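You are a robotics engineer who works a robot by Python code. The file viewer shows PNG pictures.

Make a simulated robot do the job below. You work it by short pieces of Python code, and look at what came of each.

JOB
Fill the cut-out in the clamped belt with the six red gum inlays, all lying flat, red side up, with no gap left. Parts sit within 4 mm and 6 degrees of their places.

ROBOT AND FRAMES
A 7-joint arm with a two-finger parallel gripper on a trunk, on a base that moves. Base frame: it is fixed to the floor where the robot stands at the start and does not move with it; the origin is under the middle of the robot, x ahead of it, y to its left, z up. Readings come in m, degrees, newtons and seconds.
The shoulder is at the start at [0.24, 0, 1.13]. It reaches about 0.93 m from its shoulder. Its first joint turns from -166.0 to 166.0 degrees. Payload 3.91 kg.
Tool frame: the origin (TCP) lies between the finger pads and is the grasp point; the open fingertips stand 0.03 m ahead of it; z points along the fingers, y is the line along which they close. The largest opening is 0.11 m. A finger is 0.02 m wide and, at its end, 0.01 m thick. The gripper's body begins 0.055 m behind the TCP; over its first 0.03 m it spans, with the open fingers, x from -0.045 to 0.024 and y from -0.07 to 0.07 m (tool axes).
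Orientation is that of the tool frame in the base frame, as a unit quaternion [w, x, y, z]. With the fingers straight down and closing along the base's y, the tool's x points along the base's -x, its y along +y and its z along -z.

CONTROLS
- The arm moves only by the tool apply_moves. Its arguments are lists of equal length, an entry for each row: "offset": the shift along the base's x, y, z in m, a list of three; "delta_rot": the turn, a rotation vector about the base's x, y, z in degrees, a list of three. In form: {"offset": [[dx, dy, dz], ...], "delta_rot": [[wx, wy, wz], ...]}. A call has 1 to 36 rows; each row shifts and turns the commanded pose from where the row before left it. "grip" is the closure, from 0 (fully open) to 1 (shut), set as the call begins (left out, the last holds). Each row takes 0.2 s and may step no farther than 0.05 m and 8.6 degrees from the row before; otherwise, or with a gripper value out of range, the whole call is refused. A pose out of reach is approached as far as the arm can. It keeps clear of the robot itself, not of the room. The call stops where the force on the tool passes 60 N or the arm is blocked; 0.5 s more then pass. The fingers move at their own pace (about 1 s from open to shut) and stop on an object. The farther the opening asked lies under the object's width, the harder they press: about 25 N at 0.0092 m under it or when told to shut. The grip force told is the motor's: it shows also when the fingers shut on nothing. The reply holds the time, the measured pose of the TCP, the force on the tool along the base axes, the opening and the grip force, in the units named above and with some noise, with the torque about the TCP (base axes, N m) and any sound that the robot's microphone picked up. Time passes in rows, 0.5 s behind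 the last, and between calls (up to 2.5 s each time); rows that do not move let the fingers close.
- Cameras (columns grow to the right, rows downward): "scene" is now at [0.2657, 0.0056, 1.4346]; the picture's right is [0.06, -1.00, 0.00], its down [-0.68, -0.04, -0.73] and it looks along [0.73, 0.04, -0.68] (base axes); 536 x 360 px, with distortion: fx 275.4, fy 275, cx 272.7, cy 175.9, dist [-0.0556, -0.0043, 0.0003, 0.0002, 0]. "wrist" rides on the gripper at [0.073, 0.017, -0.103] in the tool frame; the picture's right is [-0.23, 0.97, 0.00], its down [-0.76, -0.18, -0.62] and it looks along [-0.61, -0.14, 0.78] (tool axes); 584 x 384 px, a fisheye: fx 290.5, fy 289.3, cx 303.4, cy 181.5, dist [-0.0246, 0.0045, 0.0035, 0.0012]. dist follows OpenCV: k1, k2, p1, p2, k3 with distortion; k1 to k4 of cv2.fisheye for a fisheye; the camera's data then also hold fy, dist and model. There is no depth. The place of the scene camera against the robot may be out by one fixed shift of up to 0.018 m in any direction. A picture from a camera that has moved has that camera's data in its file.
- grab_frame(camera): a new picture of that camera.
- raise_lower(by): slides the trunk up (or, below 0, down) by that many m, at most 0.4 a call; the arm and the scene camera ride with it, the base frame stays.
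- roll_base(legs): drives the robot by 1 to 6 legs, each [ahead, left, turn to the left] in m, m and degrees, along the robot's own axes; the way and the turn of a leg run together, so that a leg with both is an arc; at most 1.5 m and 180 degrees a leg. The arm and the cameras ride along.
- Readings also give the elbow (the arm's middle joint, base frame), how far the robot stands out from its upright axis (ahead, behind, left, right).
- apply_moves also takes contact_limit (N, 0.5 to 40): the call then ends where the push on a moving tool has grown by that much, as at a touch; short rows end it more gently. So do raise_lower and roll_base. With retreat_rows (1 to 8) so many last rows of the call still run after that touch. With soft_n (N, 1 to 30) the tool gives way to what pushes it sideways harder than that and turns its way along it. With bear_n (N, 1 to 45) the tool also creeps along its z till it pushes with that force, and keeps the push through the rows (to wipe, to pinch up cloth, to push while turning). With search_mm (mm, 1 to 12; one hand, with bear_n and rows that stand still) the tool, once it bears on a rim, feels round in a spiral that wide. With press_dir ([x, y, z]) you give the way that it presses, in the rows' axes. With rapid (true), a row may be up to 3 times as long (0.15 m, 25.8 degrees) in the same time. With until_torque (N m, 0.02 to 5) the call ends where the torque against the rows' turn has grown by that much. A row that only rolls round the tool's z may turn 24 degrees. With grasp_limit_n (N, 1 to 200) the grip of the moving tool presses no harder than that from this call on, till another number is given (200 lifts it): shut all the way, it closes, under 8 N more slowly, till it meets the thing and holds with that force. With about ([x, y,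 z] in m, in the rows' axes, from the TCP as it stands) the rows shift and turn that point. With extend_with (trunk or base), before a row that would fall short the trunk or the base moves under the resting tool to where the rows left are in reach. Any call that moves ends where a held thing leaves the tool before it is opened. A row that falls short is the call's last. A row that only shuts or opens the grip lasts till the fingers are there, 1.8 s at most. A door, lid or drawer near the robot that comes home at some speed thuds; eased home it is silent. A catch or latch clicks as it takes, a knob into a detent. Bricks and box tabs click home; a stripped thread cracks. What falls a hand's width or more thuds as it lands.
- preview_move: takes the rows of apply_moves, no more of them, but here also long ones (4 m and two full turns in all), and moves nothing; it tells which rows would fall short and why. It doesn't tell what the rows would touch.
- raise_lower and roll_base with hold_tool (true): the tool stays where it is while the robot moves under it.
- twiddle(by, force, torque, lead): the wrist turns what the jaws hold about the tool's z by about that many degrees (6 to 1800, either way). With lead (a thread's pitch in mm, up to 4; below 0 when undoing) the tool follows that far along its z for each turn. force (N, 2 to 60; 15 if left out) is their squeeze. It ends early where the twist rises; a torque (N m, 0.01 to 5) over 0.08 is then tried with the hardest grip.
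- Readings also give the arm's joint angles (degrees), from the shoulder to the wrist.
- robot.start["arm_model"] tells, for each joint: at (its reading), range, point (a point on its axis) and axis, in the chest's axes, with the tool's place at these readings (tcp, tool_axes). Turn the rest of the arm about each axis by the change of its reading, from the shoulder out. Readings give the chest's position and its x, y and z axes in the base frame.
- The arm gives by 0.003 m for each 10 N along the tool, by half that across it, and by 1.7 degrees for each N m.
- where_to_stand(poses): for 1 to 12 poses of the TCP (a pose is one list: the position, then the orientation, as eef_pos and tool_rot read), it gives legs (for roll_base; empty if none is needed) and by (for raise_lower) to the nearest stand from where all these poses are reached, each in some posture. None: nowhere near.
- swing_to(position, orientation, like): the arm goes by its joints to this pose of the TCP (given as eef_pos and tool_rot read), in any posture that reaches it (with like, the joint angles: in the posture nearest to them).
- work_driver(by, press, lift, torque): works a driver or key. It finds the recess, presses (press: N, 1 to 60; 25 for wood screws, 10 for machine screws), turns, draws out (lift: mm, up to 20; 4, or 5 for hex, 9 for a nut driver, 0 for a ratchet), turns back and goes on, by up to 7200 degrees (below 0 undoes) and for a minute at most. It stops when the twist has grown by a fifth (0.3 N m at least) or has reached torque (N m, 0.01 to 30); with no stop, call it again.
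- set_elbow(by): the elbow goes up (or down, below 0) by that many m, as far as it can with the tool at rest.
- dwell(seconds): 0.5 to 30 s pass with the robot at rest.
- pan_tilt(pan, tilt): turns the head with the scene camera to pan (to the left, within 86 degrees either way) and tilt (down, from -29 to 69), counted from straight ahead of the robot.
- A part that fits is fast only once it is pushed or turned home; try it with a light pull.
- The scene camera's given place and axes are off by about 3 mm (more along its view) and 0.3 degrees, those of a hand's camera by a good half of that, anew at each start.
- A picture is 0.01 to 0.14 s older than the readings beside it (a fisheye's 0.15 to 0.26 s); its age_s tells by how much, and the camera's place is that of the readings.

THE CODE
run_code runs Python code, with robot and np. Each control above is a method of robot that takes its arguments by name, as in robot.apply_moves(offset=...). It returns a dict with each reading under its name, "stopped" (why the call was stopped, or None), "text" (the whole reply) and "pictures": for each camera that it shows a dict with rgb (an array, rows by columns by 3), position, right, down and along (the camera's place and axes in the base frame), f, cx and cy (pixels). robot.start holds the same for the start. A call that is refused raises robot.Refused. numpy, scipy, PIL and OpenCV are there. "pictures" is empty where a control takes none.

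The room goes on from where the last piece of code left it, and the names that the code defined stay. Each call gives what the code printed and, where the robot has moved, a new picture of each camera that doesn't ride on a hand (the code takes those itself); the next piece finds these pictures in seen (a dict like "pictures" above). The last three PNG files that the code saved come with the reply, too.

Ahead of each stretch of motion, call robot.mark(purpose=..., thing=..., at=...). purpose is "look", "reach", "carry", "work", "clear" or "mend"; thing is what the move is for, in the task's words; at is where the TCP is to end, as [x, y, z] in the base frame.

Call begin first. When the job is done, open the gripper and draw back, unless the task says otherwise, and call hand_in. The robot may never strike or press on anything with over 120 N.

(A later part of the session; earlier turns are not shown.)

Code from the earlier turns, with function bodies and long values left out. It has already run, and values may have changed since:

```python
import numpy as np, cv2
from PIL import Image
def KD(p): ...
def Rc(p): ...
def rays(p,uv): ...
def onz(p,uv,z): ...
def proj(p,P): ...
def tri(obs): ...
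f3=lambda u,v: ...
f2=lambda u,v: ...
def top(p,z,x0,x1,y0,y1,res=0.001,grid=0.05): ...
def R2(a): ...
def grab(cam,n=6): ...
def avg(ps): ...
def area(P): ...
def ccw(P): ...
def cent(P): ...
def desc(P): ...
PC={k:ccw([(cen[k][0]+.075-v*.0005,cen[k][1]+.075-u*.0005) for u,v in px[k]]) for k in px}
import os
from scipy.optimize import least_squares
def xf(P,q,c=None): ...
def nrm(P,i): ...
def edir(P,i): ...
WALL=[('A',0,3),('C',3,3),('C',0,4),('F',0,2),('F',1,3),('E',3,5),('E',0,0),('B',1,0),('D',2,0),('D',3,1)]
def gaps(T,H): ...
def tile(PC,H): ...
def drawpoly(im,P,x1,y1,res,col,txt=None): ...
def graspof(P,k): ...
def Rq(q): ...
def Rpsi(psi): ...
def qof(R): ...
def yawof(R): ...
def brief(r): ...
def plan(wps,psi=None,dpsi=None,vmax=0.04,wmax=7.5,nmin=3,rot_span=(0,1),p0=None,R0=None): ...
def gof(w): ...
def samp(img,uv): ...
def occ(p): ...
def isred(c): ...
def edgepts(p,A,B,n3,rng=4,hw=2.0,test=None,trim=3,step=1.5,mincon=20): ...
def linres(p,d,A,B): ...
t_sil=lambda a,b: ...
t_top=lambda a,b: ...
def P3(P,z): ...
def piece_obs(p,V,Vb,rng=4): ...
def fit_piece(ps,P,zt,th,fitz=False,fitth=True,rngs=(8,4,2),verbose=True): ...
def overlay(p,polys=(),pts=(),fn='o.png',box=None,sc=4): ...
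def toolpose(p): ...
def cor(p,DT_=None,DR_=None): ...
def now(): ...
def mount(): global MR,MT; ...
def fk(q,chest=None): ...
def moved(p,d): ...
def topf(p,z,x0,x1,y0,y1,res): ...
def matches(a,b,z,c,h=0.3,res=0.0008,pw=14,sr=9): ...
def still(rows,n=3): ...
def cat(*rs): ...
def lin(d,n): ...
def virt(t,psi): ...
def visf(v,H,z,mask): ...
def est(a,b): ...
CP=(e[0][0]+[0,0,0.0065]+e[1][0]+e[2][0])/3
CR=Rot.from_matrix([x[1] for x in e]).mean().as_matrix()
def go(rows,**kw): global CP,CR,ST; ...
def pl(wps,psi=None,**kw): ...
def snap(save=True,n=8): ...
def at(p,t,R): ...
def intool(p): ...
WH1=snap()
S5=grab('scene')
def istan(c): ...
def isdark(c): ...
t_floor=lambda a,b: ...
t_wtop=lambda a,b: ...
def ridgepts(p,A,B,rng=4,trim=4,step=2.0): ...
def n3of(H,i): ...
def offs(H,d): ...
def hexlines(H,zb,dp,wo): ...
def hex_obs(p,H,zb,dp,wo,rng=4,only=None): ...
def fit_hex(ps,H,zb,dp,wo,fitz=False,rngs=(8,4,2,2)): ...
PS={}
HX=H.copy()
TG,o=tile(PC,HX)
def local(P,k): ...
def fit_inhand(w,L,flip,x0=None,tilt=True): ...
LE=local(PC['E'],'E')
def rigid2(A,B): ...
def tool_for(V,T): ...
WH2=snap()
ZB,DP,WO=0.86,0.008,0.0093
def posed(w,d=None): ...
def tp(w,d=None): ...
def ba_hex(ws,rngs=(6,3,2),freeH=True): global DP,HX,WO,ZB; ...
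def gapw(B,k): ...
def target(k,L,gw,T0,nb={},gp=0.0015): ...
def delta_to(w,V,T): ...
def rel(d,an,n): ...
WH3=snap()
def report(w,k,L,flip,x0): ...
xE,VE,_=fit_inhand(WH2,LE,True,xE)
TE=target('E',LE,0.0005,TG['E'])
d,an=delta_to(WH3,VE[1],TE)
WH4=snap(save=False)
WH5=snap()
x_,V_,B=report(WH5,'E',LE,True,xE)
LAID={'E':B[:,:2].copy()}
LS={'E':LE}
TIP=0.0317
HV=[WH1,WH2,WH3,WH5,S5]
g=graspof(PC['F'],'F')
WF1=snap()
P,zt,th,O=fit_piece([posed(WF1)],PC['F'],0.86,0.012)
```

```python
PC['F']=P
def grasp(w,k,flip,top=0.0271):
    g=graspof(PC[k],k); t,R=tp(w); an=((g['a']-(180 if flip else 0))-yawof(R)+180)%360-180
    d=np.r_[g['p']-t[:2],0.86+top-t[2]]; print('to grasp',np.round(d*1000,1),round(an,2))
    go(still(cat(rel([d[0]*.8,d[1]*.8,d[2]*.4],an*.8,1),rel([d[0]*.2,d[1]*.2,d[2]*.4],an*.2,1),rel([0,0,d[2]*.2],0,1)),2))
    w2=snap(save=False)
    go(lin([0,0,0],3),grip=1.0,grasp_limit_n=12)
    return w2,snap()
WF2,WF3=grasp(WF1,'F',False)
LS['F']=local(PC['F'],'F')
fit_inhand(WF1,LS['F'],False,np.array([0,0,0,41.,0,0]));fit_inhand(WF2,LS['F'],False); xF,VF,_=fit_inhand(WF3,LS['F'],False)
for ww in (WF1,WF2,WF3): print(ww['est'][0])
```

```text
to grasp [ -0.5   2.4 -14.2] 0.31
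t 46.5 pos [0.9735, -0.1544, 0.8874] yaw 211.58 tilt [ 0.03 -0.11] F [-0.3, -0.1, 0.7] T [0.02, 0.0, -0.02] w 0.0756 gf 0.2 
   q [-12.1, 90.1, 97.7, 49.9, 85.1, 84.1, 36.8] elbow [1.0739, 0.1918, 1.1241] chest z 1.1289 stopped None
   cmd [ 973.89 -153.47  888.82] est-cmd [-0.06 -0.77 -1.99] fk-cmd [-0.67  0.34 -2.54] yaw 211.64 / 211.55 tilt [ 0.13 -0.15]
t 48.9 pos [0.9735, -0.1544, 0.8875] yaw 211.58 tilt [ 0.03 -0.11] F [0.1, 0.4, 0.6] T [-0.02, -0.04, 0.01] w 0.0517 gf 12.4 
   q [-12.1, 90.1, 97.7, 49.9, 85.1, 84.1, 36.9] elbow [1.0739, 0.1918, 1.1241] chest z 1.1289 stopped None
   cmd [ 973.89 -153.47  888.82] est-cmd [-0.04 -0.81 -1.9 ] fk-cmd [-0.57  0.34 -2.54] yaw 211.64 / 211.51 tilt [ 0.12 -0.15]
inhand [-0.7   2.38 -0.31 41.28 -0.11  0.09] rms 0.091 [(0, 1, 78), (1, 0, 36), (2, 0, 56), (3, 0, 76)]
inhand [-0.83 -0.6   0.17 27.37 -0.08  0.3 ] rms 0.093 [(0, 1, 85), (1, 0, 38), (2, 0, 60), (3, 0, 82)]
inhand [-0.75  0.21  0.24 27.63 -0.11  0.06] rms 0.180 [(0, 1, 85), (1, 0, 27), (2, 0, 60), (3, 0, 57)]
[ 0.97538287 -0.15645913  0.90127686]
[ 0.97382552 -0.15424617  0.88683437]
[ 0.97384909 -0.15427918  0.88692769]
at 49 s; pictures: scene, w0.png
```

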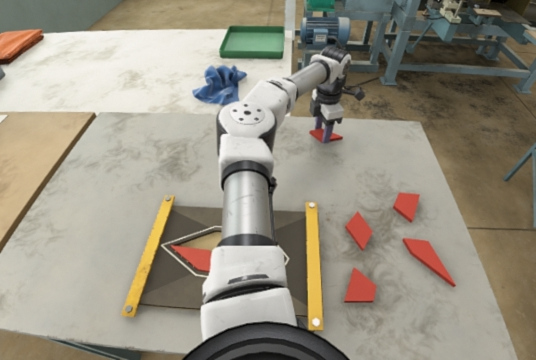

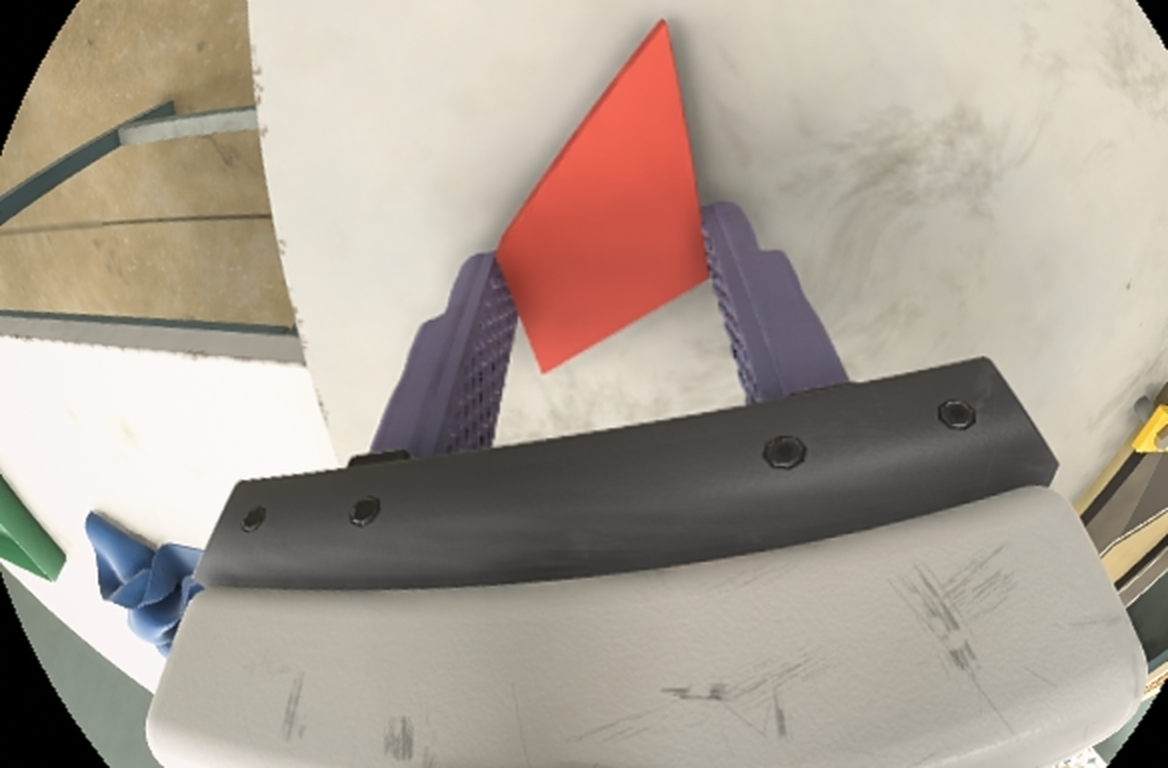

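```python
LS['F']=LS['F']*0.997; xF,VF,_=fit_inhand(WF3,LS['F'],False)
TF=target('F',LS['F'],0.0012,TG['F']); t,psi=tool_for(VF[1],TF); print(t,psi)
def carry(t,psi,z=0.911,h=0.075,bias=(0.0005,0.0003)):
    t=np.array(t)-bias; p0=CP+[0,0,0.004]
    rows=still(cat(rel([0,0,0.004],0,1),plan([p0+[0,0,h],[*t,0.887+h],[*t,z]],psi,p0=p0,R0=CR,rot_span=(0.04,0.92))),3)
    pv=robot.preview_move(**rows)['text']; print(len(rows['offset']),pv); return rows,pv
rows,pv=carry(t,psi)
assert 'every row is in reach' in pv
robot.mark(purpose='carry',thing='red gum inlay',at=[*map(float,t),0.897])
go(rows); WF4=snap()
HV.append(WF4); ba_hex(HV)
x_,V_,B=report(WF4,'F',LS['F'],False,xF)
```

```text
inhand [-0.55  0.26  0.24 27.25 -0.1   0.07] rms 0.180 [(0, 1, 85), (1, 0, 27), (2, 0, 60), (3, 0, 57)]
gaps [1.19 1.21 1.22 1.18]
[1.04831948 0.24894462] 190.59958116030185
18 every row is in reach
t 52.6 pos [1.0474, 0.2487, 0.911] yaw 190.44 tilt [ 0.12 -0.1 ] F [0.9, 0.7, -0.2] T [0.01, 0.01, -0.02] w 0.0517 gf 12.2 
   q [-76.9, 96.2, 94.9, 142.1, 90.2, 82.1, 30.5] elbow [1.2937, 0.5108, 1.1644] chest z 1.1287 stopped None
   cmd [1047.82  248.64  911.  ] est-cmd [ 0.62 -0.05 -0.6 ] fk-cmd [ 0.32  0.62 -1.03] yaw 190.60 / 190.46 tilt [ 0.1  -0.15]
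L [150.2  55.3  72.6 109.6 103.9  90.2] ang [151.9 110.3 114.9 131.4 151.8  59.7] area 18897 [864.44   7.75   9.29]
[ 0.54 -0.11  0.74 -0.09 -0.06  0.03] [(0, 2, 62, 0.04), (0, 0, 59, -0.02), (0, 1, 59, 0.02), (1, 2, 26, -0.13), (1, 0, 20, 0.11), (2, 2, 43, -0.14), (2, 0, 38, 0.25), (3, 2, 35, -0.07), (3, 0, 36, 0.07), (5, 2, 30, 0.07), (5, 0, 28, -0.11), (5, 1, 28, -0.01)]
[-0.29 -0.35 -0.25  0.02 -0.01 -0.03] [(0, 2, 46, 0.03), (0, 1, 27, -0.02), (3, 2, 75, 0.03), (3, 0, 72, -0.04), (3, 1, 69, 0.01), (4, 2, 23, -0.02), (4, 0, 32, 0.01), (4, 1, 34, 0.03)]
[-0.23  1.03 -0.34  0.04 -0.02 -0.03] [(0, 2, 46, 0.02), (0, 1, 27, -0.01), (3, 2, 85, 0.03), (3, 0, 82, -0.03), (3, 1, 78, -0.01), (4, 2, 18, 0.0), (4, 0, 20, 0.03), (4, 1, 25, -0.03), (5, 2, 15, 0.01)]
[-0.06  0.01  0.04  0.01 -0.05 -0.1 ] [(0, 2, 45, 0.02), (0, 1, 27, -0.09), (3, 2, 84, 0.04), (3, 0, 82, -0.03), (3, 1, 78, -0.03), (4, 2, 13, -0.0), (4, 0, 22, 0.02), (4, 1, 29, -0.01), (5, 2, 25, 0.02)]
[ 1.96 -8.73 -4.19 -0.06  0.05  0.08] [(0, 2, 35, 0.02), (1, 2, 12, -0.01), (2, 2, 14, 0.01), (3, 2, 21, 0.03), (4, 2, 24, -0.0), (5, 2, 16, 0.01)]
[ 0.06 -0.29 -0.03  0.06  0.03  0.05] [(0, 2, 69, -0.05), (0, 0, 67, 0.02), (0, 1, 65, 0.04), (1, 2, 26, -0.08), (1, 0, 41, 0.11), (2, 2, 62, 0.02), (2, 0, 30, -0.15), (3, 2, 26, -0.02), (3, 0, 16, 0.02), (3, 1, 16, 0.15)]
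inhand [ 1.42  0.31  0.64 26.38 -1.13 -7.24] rms 0.403 [(0, 0, 91), (1, 0, 37), (2, 0, 62), (3, 0, 62)]
[(2, array([1.49, 0.46])), (3, array([0.72, 0.3 ]))] bottom over belt [ 0.86  5.94 11.15  9.35] tips over belt 15.93
at 53 s; pictures: scene, w0.png
```

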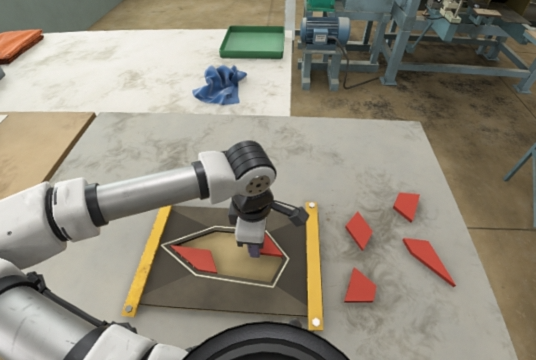

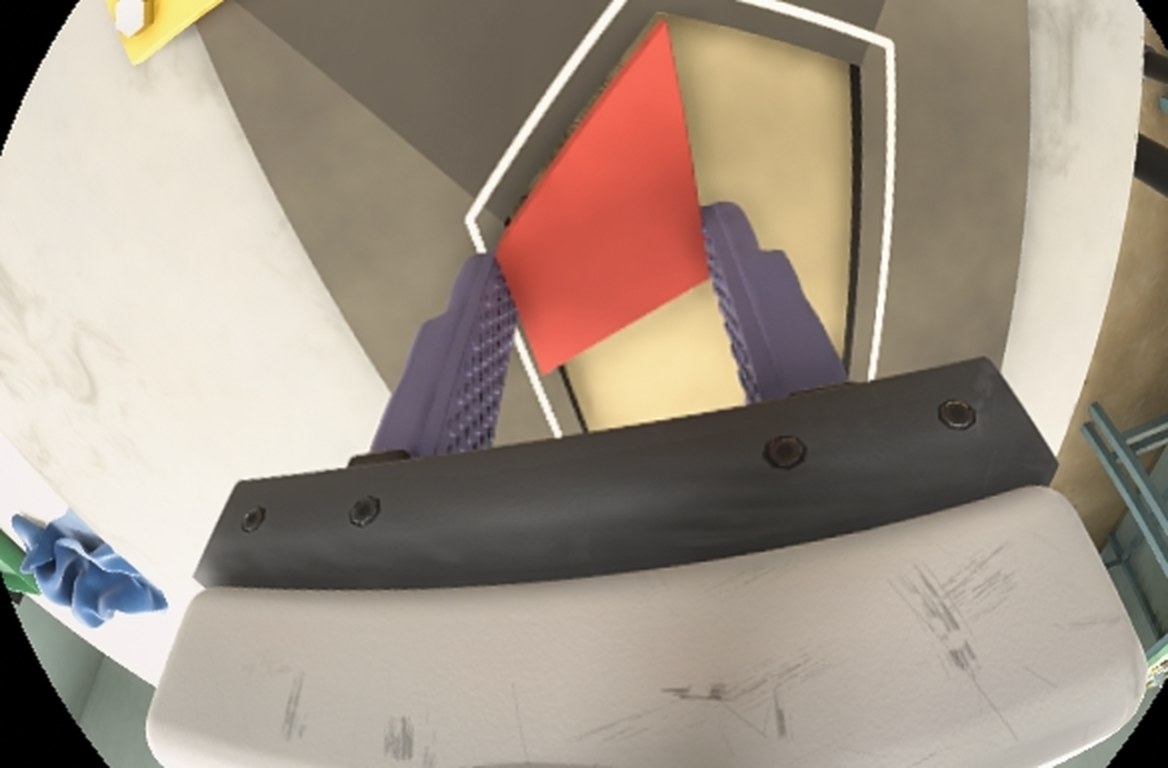

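```python
x2,V2,O2=fit_inhand(WF4,LS['F'],False,xF,tilt=False)
overlay(intool(WF4),[(VF[0],(0,0,255))],[o[3] for o in O2],box=(235,0,375,200),sc=6,fn='a.png')
overlay(intool(WF3),[(VF[0],(0,0,255))],[],box=(235,0,375,200),sc=6,fn='b.png')
Image.fromarray(np.hstack([np.array(Image.open(f)) for f in('a.png','b.png')])).save('o.png'); os.remove('a.png'); os.remove('b.png')
```

```text
inhand [-0.34  0.26  0.33 26.93  0.   -0.  ] rms 0.727 [(0, 1, 85), (1, 0, 35), (2, 0, 60), (3, 0, 58)]
at 53 s; pictures: o.png
```

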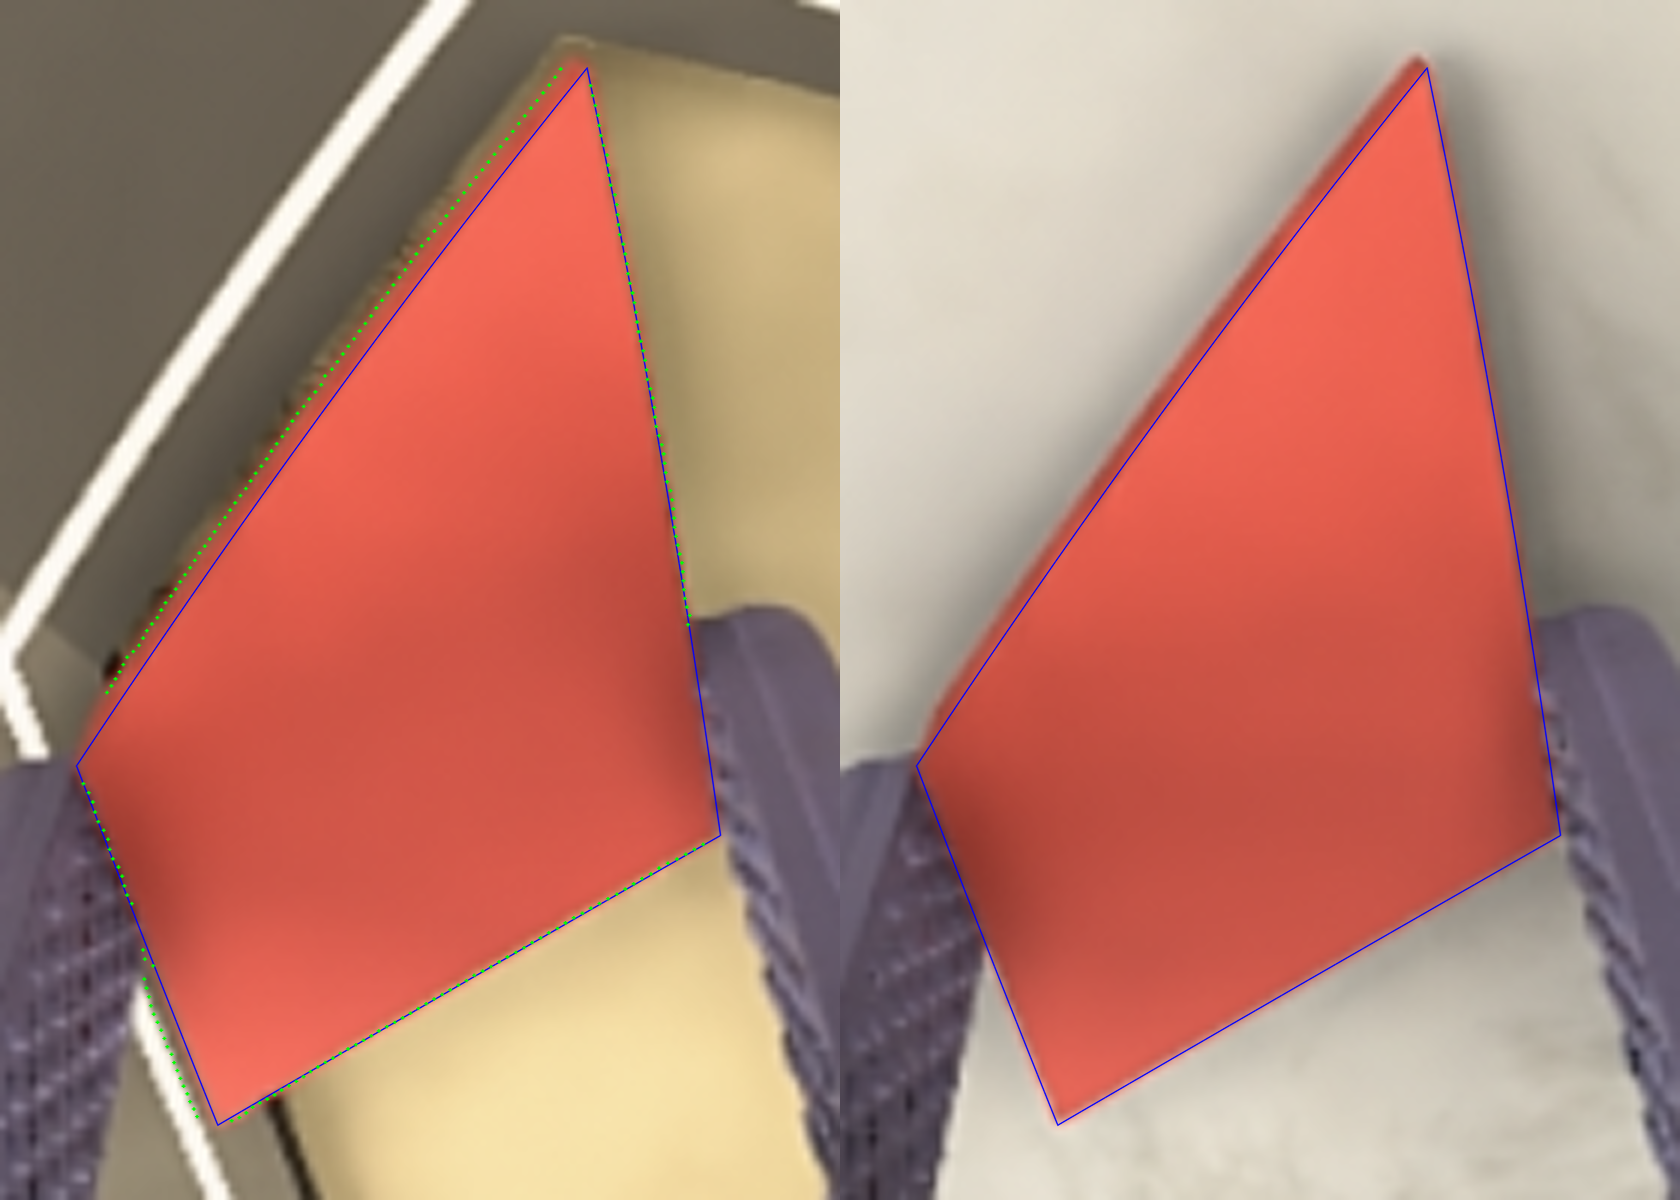

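```python
def state(w,k,V):
    t,R=tp(w); B=V[1]@R.T+t; print(gapw(B,k),'bottom over belt',np.round((B[:,2]-ZB)*1000,2),'tips over belt %.2f'%((t[2]-TIP-ZB)*1000)); return B
state(WF4,'F',VF)
TF=target('F',LS['F'],0.0008,TG['F']); d,an=delta_to(WF4,VF[1],TF)
dz=ZB+0.001+TIP-tp(WF4)[0][2]
go(still(cat(rel([*d,-0.004],an,2),rel([0,0,dz+0.004],0,5)),2),contact_limit=4)
WF5=snap(); ba_hex(HV+[WF5],rngs=(4,2)); B=state(WF5,'F',VF)
```

```text
[(2, array([0.89, 0.62])), (3, array([0.38, 0.28]))] bottom over belt [6.69 6.68 6.67 6.67] tips over belt 14.23
gaps [0.81 0.79 0.78 0.82]
shift [-0.3   0.38] turn 0.20
t 54.6 pos [1.048, 0.2486, 0.8992] yaw 190.44 tilt [ 0.13 -0.22] F [-0.4, -0.4, -1.1] T [0.02, -0.02, 0.02] w 0.0517 gf 12.7 
   q [-76.7, 95.4, 97.2, 141.9, 92.5, 81.3, 30.3] elbow [1.2937, 0.5081, 1.162] chest z 1.1287 stopped None
   cmd [1047.52  249.03  897.77] est-cmd [ 1.03 -1.03  0.58] fk-cmd [ 1.38  0.17 -0.48] yaw 190.80 / 190.48 tilt [ 0.09 -0.21]
L [150.3  55.3  72.6 109.6 103.8  90.1] ang [151.9 110.3 114.9 131.4 151.8  59.7] area 18901 [864.58   7.75   9.28]
[ 0.4  -0.16  0.83 -0.08 -0.07  0.03] [(0, 2, 62, 0.05), (0, 0, 59, -0.03), (0, 1, 59, 0.02), (1, 2, 26, -0.13), (1, 0, 20, 0.1), (2, 2, 43, -0.13), (2, 0, 38, 0.25), (3, 2, 35, -0.07), (3, 0, 37, 0.05), (5, 2, 30, 0.06), (5, 0, 28, -0.12), (5, 1, 28, -0.02)]
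[-0.33 -0.42 -0.15  0.02 -0.   -0.03] [(0, 2, 46, 0.04), (0, 1, 27, -0.04), (3, 2, 75, 0.04), (3, 0, 72, -0.05), (3, 1, 69, -0.0), (4, 2, 23, -0.01), (4, 0, 32, 0.0), (4, 1, 34, 0.03)]
[-0.27  0.95 -0.23  0.04 -0.01 -0.04] [(0, 2, 46, 0.03), (0, 1, 27, -0.04), (3, 2, 85, 0.04), (3, 0, 82, -0.04), (3, 1, 78, -0.02), (4, 2, 18, 0.01), (4, 0, 20, 0.03), (4, 1, 25, -0.03), (5, 2, 15, 0.01)]
[-0.1  -0.06  0.14  0.01 -0.04 -0.1 ] [(0, 2, 45, 0.02), (0, 1, 27, -0.09), (3, 2, 84, 0.04), (3, 0, 82, -0.04), (3, 1, 78, -0.03), (4, 2, 13, 0.0), (4, 0, 22, 0.01), (4, 1, 29, -0.01), (5, 2, 25, 0.02)]
[ 1.82 -8.89 -4.06 -0.05  0.04  0.08] [(0, 2, 35, 0.02), (1, 2, 12, -0.02), (2, 2, 14, 0.01), (3, 2, 21, 0.03), (4, 2, 24, -0.0), (5, 2, 16, 0.01)]
[-0.08 -0.35  0.08  0.05  0.03  0.04] [(0, 2, 69, -0.03), (0, 0, 67, 0.01), (0, 1, 64, 0.04), (1, 2, 26, -0.07), (1, 0, 41, 0.1), (2, 2, 62, 0.03), (2, 0, 30, -0.16), (3, 2, 26, -0.02), (3, 0, 16, -0.0), (3, 1, 16, 0.14)]
[ 0.37  0.29 -0.5   0.01  0.02  0.02] [(0, 2, 65, -0.01), (0, 0, 62, 0.01), (0, 1, 66, 0.02), (1, 2, 29, -0.08), (1, 0, 42, 0.06), (2, 2, 67, -0.0), (3, 2, 17, 0.01), (3, 0, 13, -0.04), (3, 1, 15, 0.15)]
[(2, array([1.21, 0.95])), (3, array([0.26, 0.15]))] bottom over belt [-5.99 -5.93 -5.96 -6.04] tips over belt 1.57
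at 55 s; pictures: scene, w0.png
```

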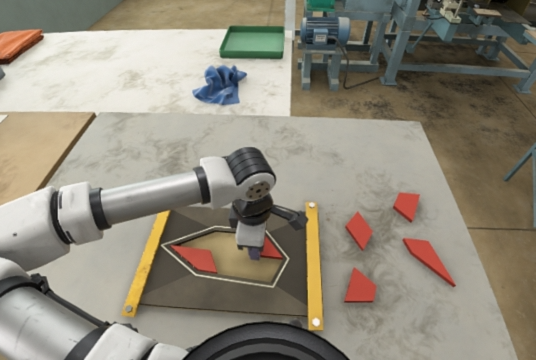

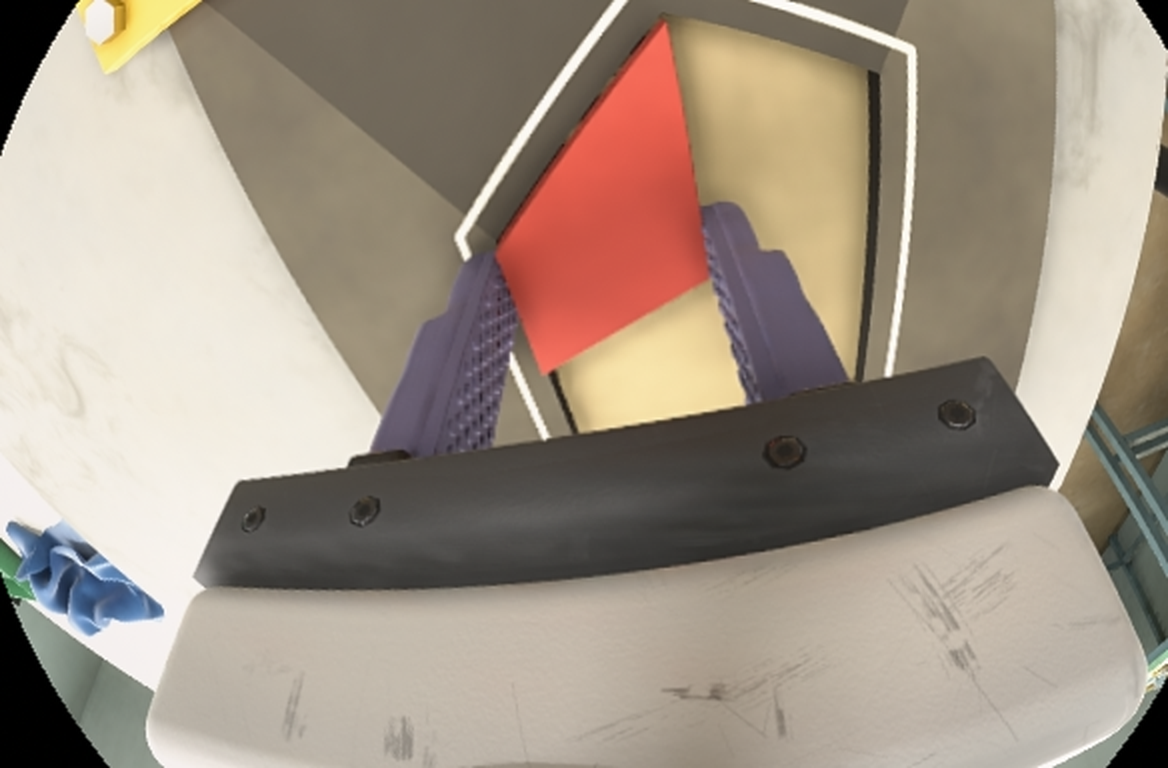

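```python
TF=target('F',LS['F'],0.0004,TG['F']); d,an=delta_to(WF5,VF[1],TF)
go(still(rel([*d,-0.0008],0,1),1),contact_limit=4)
robot.mark(purpose='clear',thing='red gum inlay',at=[float(CP[0]),float(CP[1]),0.95])
go(lin([0,0,0],3),grip=gof(0.063))
WF6=snap(); HV.append(WF6); ba_hex(HV,rngs=(4,2))
x_,V_,_=fit_inhand(WF6,LS['F'],False,xF,tilt=False); B=state(WF6,'F',V_)
```

```text
gaps [0.41 0.39 0.38 0.42]
shift [-0.96 -0.03] turn 0.19
t 55.5 pos [1.0473, 0.2497, 0.8963] yaw 190.44 tilt [ 0.13 -0.22] F [-0.4, 0.4, -0.1] T [0.02, -0.02, 0.02] w 0.0517 gf 11.4 
   q [-76.5, 95.4, 97.4, 142.1, 92.8, 81.2, 30.0] elbow [1.2929, 0.5079, 1.1602] chest z 1.1287 stopped None
   cmd [1046.56  249.    896.97] est-cmd [ 1.18 -0.23 -0.47] fk-cmd [ 0.83  0.53 -0.63] yaw 190.80 / 190.44 tilt [ 0.17 -0.2 ]
t 56.7 pos [1.0473, 0.2496, 0.8963] yaw 190.44 tilt [ 0.13 -0.22] F [-0.5, -0.4, 0.3] T [0.03, 0.0, -0.02] w 0.0626 gf 0.1 
   q [-76.5, 95.4, 97.4, 142.0, 92.7, 81.2, 30.0] elbow [1.2929, 0.5079, 1.1602] chest z 1.1287 stopped None
   cmd [1046.56  249.    896.97] est-cmd [ 1.27 -0.35 -0.49] fk-cmd [ 1.01  0.33 -0.65] yaw 190.80 / 190.47 tilt [ 0.14 -0.17]
L [150.2  55.3  72.6 109.5 103.9  90.2] ang [151.9 110.3 114.9 131.4 151.8  59.7] area 18897 [864.41   7.75   9.27]
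[ 0.59 -0.03  0.69 -0.09 -0.06  0.02] [(0, 2, 62, 0.05), (0, 0, 59, -0.03), (0, 1, 59, 0.02), (1, 2, 26, -0.13), (1, 0, 20, 0.1), (2, 2, 43, -0.13), (2, 0, 38, 0.25), (3, 2, 35, -0.07), (3, 0, 36, 0.06), (5, 2, 30, 0.07), (5, 0, 28, -0.11), (5, 1, 28, -0.01)]
[-0.25 -0.33 -0.28  0.02 -0.01 -0.04] [(0, 2, 46, 0.04), (0, 1, 27, -0.04), (3, 2, 75, 0.04), (3, 0, 72, -0.05), (3, 1, 69, -0.0), (4, 2, 23, -0.01), (4, 0, 32, 0.0), (4, 1, 34, 0.03)]
[-0.19  1.05 -0.37  0.05 -0.02 -0.04] [(0, 2, 46, 0.03), (0, 1, 27, -0.05), (3, 2, 85, 0.04), (3, 0, 82, -0.04), (3, 1, 78, -0.02), (4, 2, 18, 0.01), (4, 0, 20, 0.02), (4, 1, 25, -0.03), (5, 2, 15, 0.01)]
[-0.02  0.03  0.01  0.02 -0.05 -0.11] [(0, 2, 45, 0.03), (0, 1, 27, -0.09), (3, 2, 84, 0.05), (3, 0, 82, -0.04), (3, 1, 78, -0.04), (4, 2, 13, 0.0), (4, 0, 22, 0.01), (4, 1, 29, -0.01), (5, 2, 25, 0.02)]
[ 2.06 -8.72 -4.36 -0.06  0.04  0.07] [(0, 2, 35, 0.01), (1, 2, 12, -0.01), (2, 2, 14, 0.01), (3, 2, 21, 0.02), (4, 2, 24, -0.0), (5, 2, 16, 0.01)]
[ 0.12 -0.23 -0.08  0.05  0.02  0.03] [(0, 2, 69, -0.03), (0, 0, 67, 0.01), (0, 1, 65, 0.04), (1, 2, 26, -0.06), (1, 0, 41, 0.1), (2, 2, 62, 0.02), (2, 0, 30, -0.17), (3, 2, 26, -0.02), (3, 0, 16, 0.01), (3, 1, 16, 0.14)]
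[-0.21 -0.18  0.16  0.01  0.04  0.05] [(0, 2, 63, -0.02), (0, 0, 53, 0.01), (0, 1, 51, 0.04), (1, 2, 34, -0.09), (1, 0, 42, 0.11), (2, 2, 69, -0.0), (3, 2, 21, -0.02), (3, 0, 14, -0.03), (3, 1, 15, 0.14)]
inhand [-2.39  0.06  0.71 30.71  0.   -0.  ] rms 0.505 [(0, 1, 83), (1, 0, 37), (2, 0, 59), (3, 0, 80)]
[(2, array([2.06, 1.26])), (3, array([0.46, 0.05]))] bottom over belt [-10.63 -10.4  -10.35 -10.54] tips over belt 0.54
at 57 s; pictures: scene, w0.png
```

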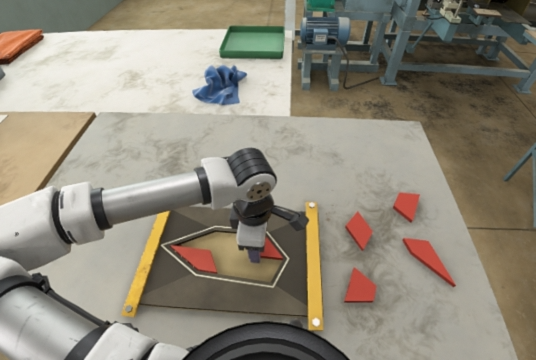

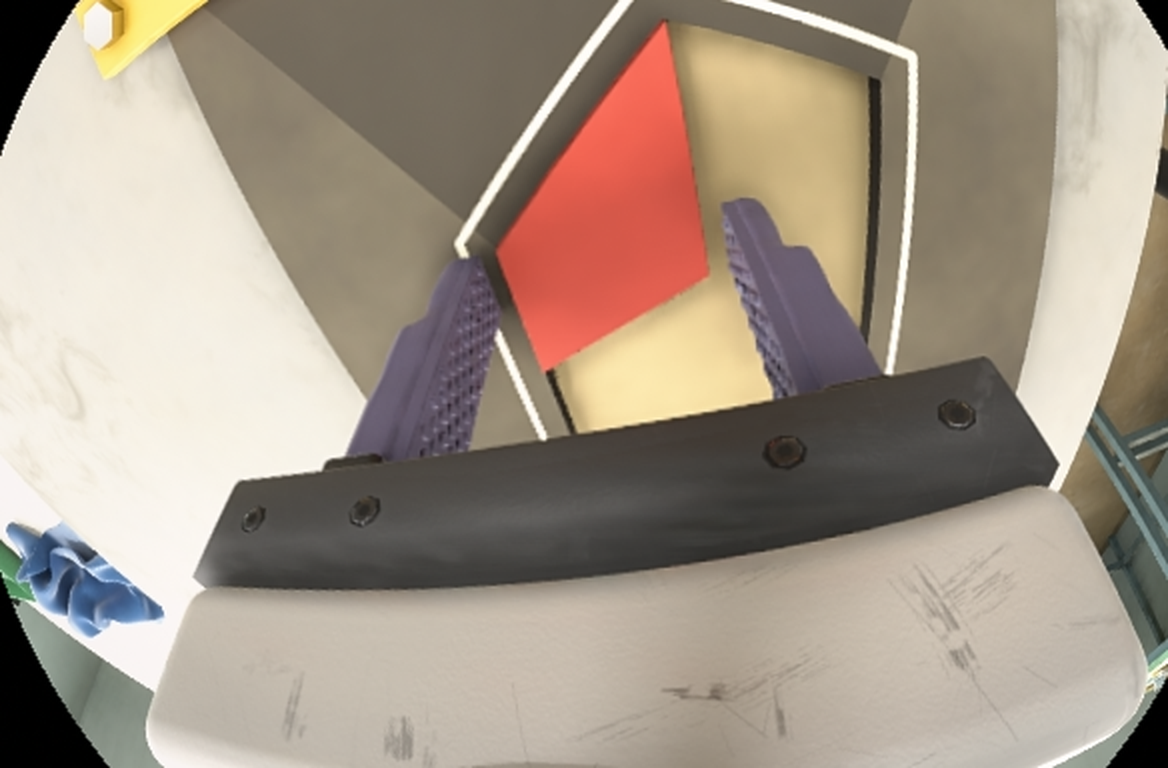

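```python
def laid_obs(p,k,P,rng=3):
    V=P3(P,ZB+0.004); Vb=P3(P,ZB-0.008); obs=[]
    for i in range(4):
        j=(i+1)%4; n=n3of(P,i); vis=(p['position']-V[i])@n
        wall=any(kk==k and ii==i for kk,ii,_ in WALL)
        if vis<0.002: obs.append((i,0,edgepts(p,V[i],V[j],n,rng,hw=1.5,test=t_sil if wall else (lambda a,b:isred(a)&(~isred(b)|(a[...,0]>b[...,0]+25))),step=2))); continue
        dm=(Vb[i]+Vb[j])/2-p['position']; wd=abs(linres(p,dm/np.linalg.norm(dm),V[i],V[j]))*(1/3 if wall else 1)
        if wd>3: obs.append((i,0,edgepts(p,V[i],V[j],n,min(rng,2),hw=1.5,test=t_top,step=2)))
    return [o for o in obs if len(o[2])>=4]
def fit_laid(k,ws,P0,freez=False):
    an,t=rigid2(LS[k],P0); x=np.r_[t*1000,np.degrees(an),0]; T=lambda x:LS[k]@R2(np.radians(x[2])).T+x[:2]/1000
    for rng in (3,2,1.5):
        O=[(p,i,rays(p,uv)) for p in map(posed,ws) for i,b,uv in laid_obs(p,k,T(x),rng)]; x0=x.copy()
        def res(x):
            V=P3(T(x),ZB+0.004+x[3]/1000); return np.concatenate([linres(p,d,V[i],V[(i+1)%4]) for p,i,d in O]+[(x-x0)*.05,[x[3]*(0 if freez else 100)]])
        o=least_squares(res,x,loss='soft_l1',f_scale=0.3); x=o.x
    V=P3(T(x),ZB+0.004+x[3]/1000)
    print(k,gapw(T(x),k),'dz %.2f'%x[3],[(i,len(d),round(float(np.median(linres(p,d,V[i],V[(i+1)%4]))),2)) for p,i,d in O]); return T(x)
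LAID['F']=fit_laid('F',[WF6],TF); LAID['E']=fit_laid('E',[WH5],LAID['E'])
def reach(k,flip,z=0.903,h=0.07):
    g=graspof(PC[k],k); psi=(g['a']-(180 if flip else 0))%360; p0=CP+[0,0,0.008]
    rows=still(cat(rel([0,0,0.008],0,1),plan([p0+[0,0,h-0.015],[*g['p'],max(0.89+h,z+0.02)],[*g['p'],z]],psi,p0=p0,R0=CR,rot_span=(0.04,0.95),wmax=8.4)),3)
    pv=robot.preview_move(**rows)['text']; print(len(rows['offset']),pv); assert 'every row is in reach' in pv
    robot.mark(purpose='reach',thing='red gum inlay',at=[*map(float,g['p']),0.887])
    go(rows,grip=gof(0.076)); return snap()
WC1=reach('C',False,z=0.92)
P,zt,th,O=fit_piece([posed(WC1)],PC['C'],0.86,0.012,rngs=(12,8,4,2)); print(graspof(P,'C'))
```

```text
F [(2, array([0.2 , 0.05])), (3, array([0.56, 0.53]))] dz 0.00 [(1, 29, -0.01), (2, 45, -0.05), (3, 61, 0.02)]
E [(5, array([1.05, 1.29])), (0, array([0.91, 0.96]))] dz -0.00 [(0, 33, -0.06), (1, 49, 0.0), (2, 36, -0.06), (3, 33, 0.0)]
22 every row is in reach
t 61.2 pos [0.7014, 0.1525, 0.9189] yaw 300.00 tilt [0.06 0.1 ] F [0.0, -0.1, 1.0] T [0.01, 0.0, -0.01] w 0.0757 gf 0.1 
   q [-9.2, 102.4, 98.7, 115.9, 82.2, 77.0, -118.9] elbow [1.0519, 0.1897, 1.2013] chest z 1.1285 stopped None
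   cmd [701.1  153.46 920.  ] est-cmd [ 1.51 -0.37 -1.21] fk-cmd [ 0.61 -0.22 -1.58] yaw 300.01 / 299.97 tilt [0.13 0.17]
L [102.8 104.2  55.3  35.3] ang [151.7  29.4 112.   66.8] area 3528 zt 860.00 th 11.13 rms 0.093 [(0, 0, 67), (1, 0, 68), (2, 0, 48), (2, 1, 55), (3, 0, 31)]
{'p': array([0.70164986, 0.15457854]), 'a': np.float64(300.0069553630255), 'w': np.float64(0.05066974332482588), 'ov': np.float64(0.014089793751706436), 'off': np.float64(-0.02174201590258651)}
at 61 s; pictures: scene, w0.png
```

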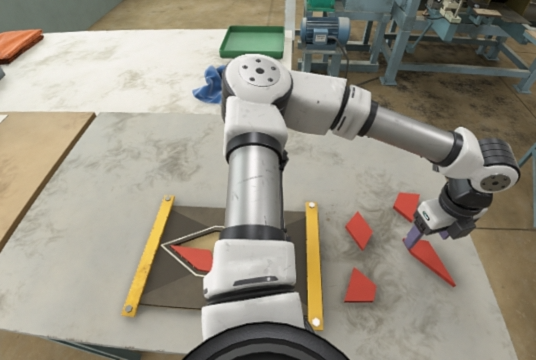

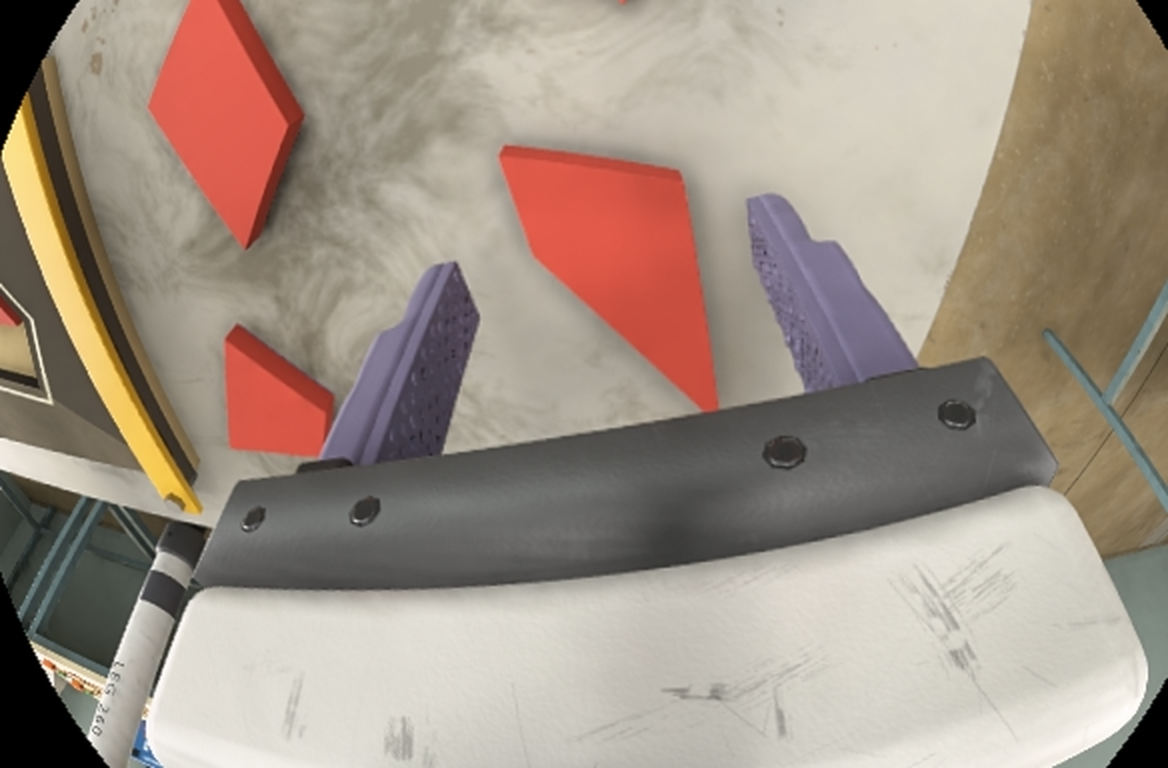

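```python
PC['C']=P
for k in 'BD':
    PC[k]=fit_piece([posed(WC1)],PS[k]+[0.002,-0.004],0.86,0.012,fitth=False,rngs=(10,6,4,2))[0]; print(graspof(PC[k],k))
WC2,WC3=grasp(WC1,'C',False)
LS['C']=local(PC['C'],'C')
fit_inhand(WC2,LS['C'],False); xC,VC,_=fit_inhand(WC3,LS['C'],False)
for ww in (WC1,WC2,WC3): print(ww['est'][0])
P2=fit_piece([posed(WC2)],PC['C'],0.86,0.012)[0]; print(graspof(P2,'C'))
```

```text
L [53.1 61.6 52.6 67.2] ang [ 60.4 121.6  64.9 113. ] area 3017 zt 860.00 th 12.00 rms 0.088 [(0, 0, 40), (0, 1, 38), (1, 0, 43), (1, 1, 39), (2, 0, 35), (3, 0, 53)]
{'p': array([0.83668285, 0.14674456]), 'a': np.float64(130.29060474845636), 'w': np.float64(0.04684818356037557), 'ov': np.float64(0.040158176080570096), 'off': np.float64(0.0)}
L [89.  52.1 47.7 56. ] ang [ 67.2  67.7 116.4 108.6] area 3411 zt 860.00 th 12.00 rms 0.000 []
{'p': array([0.72649993, 0.04185996]), 'a': np.float64(254.41272452447214), 'w': np.float64(0.049981353999493994), 'ov': np.float64(0.04763949890473093), 'off': np.float64(0.0)}
to grasp [ -1.    1.5 -31.7] 0.03
t 62.3 pos [0.6997, 0.1575, 0.8892] yaw 299.84 tilt [0.21 0.14] F [-0.2, -0.8, -0.5] T [-0.01, 0.04, -0.03] w 0.0757 gf 0.1 
   q [-8.2, 100.3, 102.2, 116.2, 85.7, 74.8, -120.2] elbow [1.0474, 0.1877, 1.1893] chest z 1.1285 stopped None
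   cmd [700.14 154.95 888.31] est-cmd [ 0.79  2.54 -0.32] fk-cmd [ 0.57  2.63 -1.03] yaw 300.05 / 299.86 tilt [0.18 0.21]
t 64.7 pos [0.6997, 0.1576, 0.8893] yaw 299.84 tilt [0.21 0.14] F [0.3, -0.5, 0.1] T [-0.01, 0.02, 0.0] w 0.0499 gf 12.3 
   q [-8.2, 100.3, 102.2, 116.2, 85.6, 74.8, -120.2] elbow [1.0474, 0.1877, 1.1893] chest z 1.1285 stopped None
   cmd [700.14 154.95 888.31] est-cmd [ 0.78  2.7  -0.25] fk-cmd [ 0.58  2.98 -1.03] yaw 300.05 / 299.86 tilt [0.19 0.25]
inhand [ 1.28  1.15 -0.26 28.55  0.29 -0.79] rms 0.286 [(0, 0, 48), (1, 0, 52), (2, 0, 53), (2, 1, 65), (3, 0, 37)]
inhand [ 1.26 -0.09 -1.24 29.02 -0.72 -1.47] rms 0.219 [(0, 0, 49), (1, 0, 26), (2, 0, 59), (2, 1, 65), (3, 0, 31)]
[0.70261238 0.15308966 0.9187946 ]
[0.70093226 0.15749092 0.88798935]
[0.70091715 0.15764551 0.88805756]
L [103.  104.5  55.4  35.5] ang [151.9  29.4 112.   66.7] area 3544 zt 860.00 th 10.88 rms 0.223 [(0, 0, 48), (1, 0, 52), (2, 0, 53), (2, 1, 66), (3, 0, 38)]
{'p': array([0.70075293, 0.15564192]), 'a': np.float64(299.9881549070208), 'w': np.float64(0.05069638692702971), 'ov': np.float64(0.014188784758491974), 'off': np.float64(-0.021773482294791036)}
at 65 s; pictures: scene, w0.png
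```

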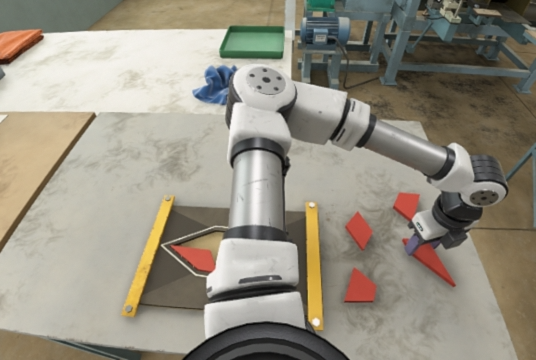

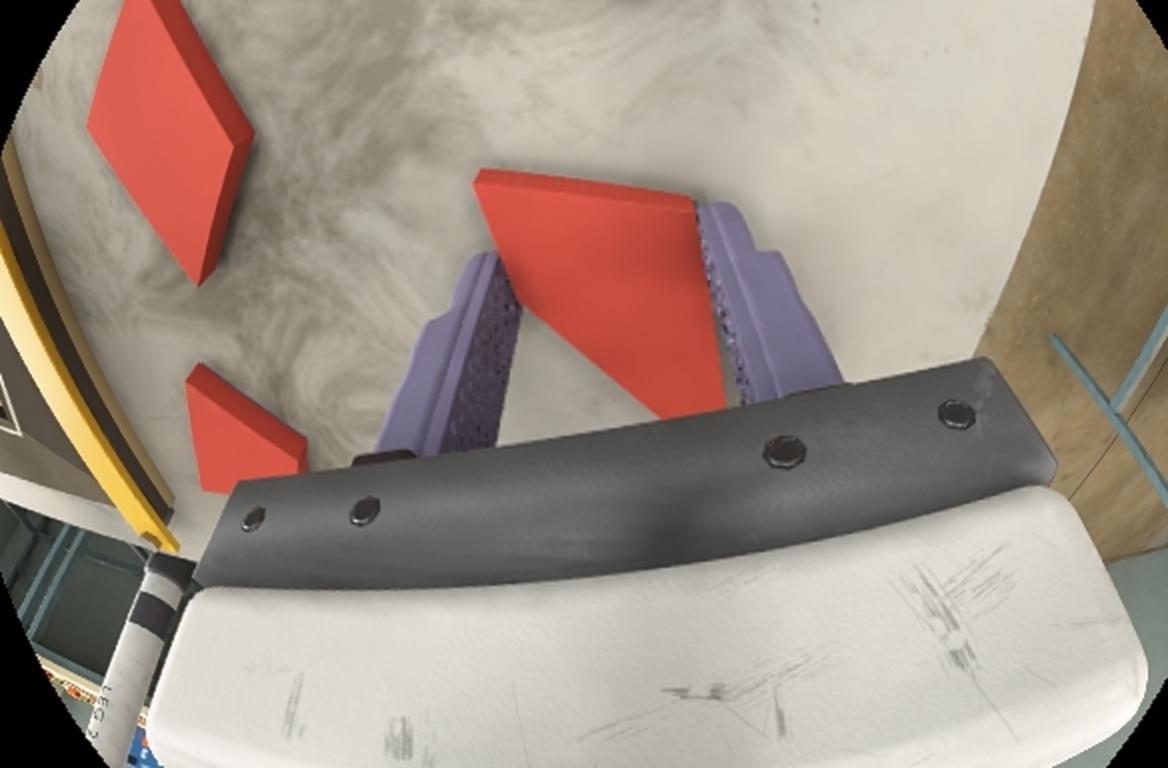

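```python
piece_obs_full=piece_obs
def piece_obs(p,V,Vb,rng=4):
    O=piece_obs_full(p,V,Vb,rng); bot={i for i,b,_ in O if b}
    return [o for o in O if o[1] or o[0] not in bot]
PC['C']=fit_piece([posed(WC1)],PC['C'],0.86,0.012,fitth=False)[0]
P2=fit_piece([posed(WC2)],PC['C'],0.86,0.012,fitth=False)[0]
LS['C']=(local(PC['C'],'C')+local(P2,'C'))/2
fit_inhand(WC2,LS['C'],False,tilt=False); xC,VC,O=fit_inhand(WC3,LS['C'],False,tilt=False)
overlay(intool(WC3),[(VC[0],(0,0,255))],[o[3] for o in O],box=(220,70,390,220),sc=6,fn='a.png')
```

```text
L [102.8 103.8  55.3  35. ] ang [151.7  29.4 112.   66.8] area 3512 zt 860.00 th 12.00 rms 0.068 [(0, 0, 67), (1, 0, 67), (2, 1, 54), (3, 0, 31)]
L [103.  104.   55.4  35.1] ang [151.9  29.4 112.1  66.7] area 3521 zt 860.00 th 12.00 rms 0.066 [(0, 0, 48), (1, 0, 51), (2, 1, 66), (3, 0, 37)]
inhand [ 1.35  1.23 -0.09 28.   -0.    0.  ] rms 0.074 [(0, 0, 48), (1, 0, 51), (2, 1, 66), (3, 0, 37)]
inhand [ 1.45  0.34 -0.67 27.86 -0.    0.  ] rms 0.126 [(0, 0, 49), (1, 0, 26), (2, 1, 66), (3, 0, 31)]
at 65 s; pictures: a.png
```

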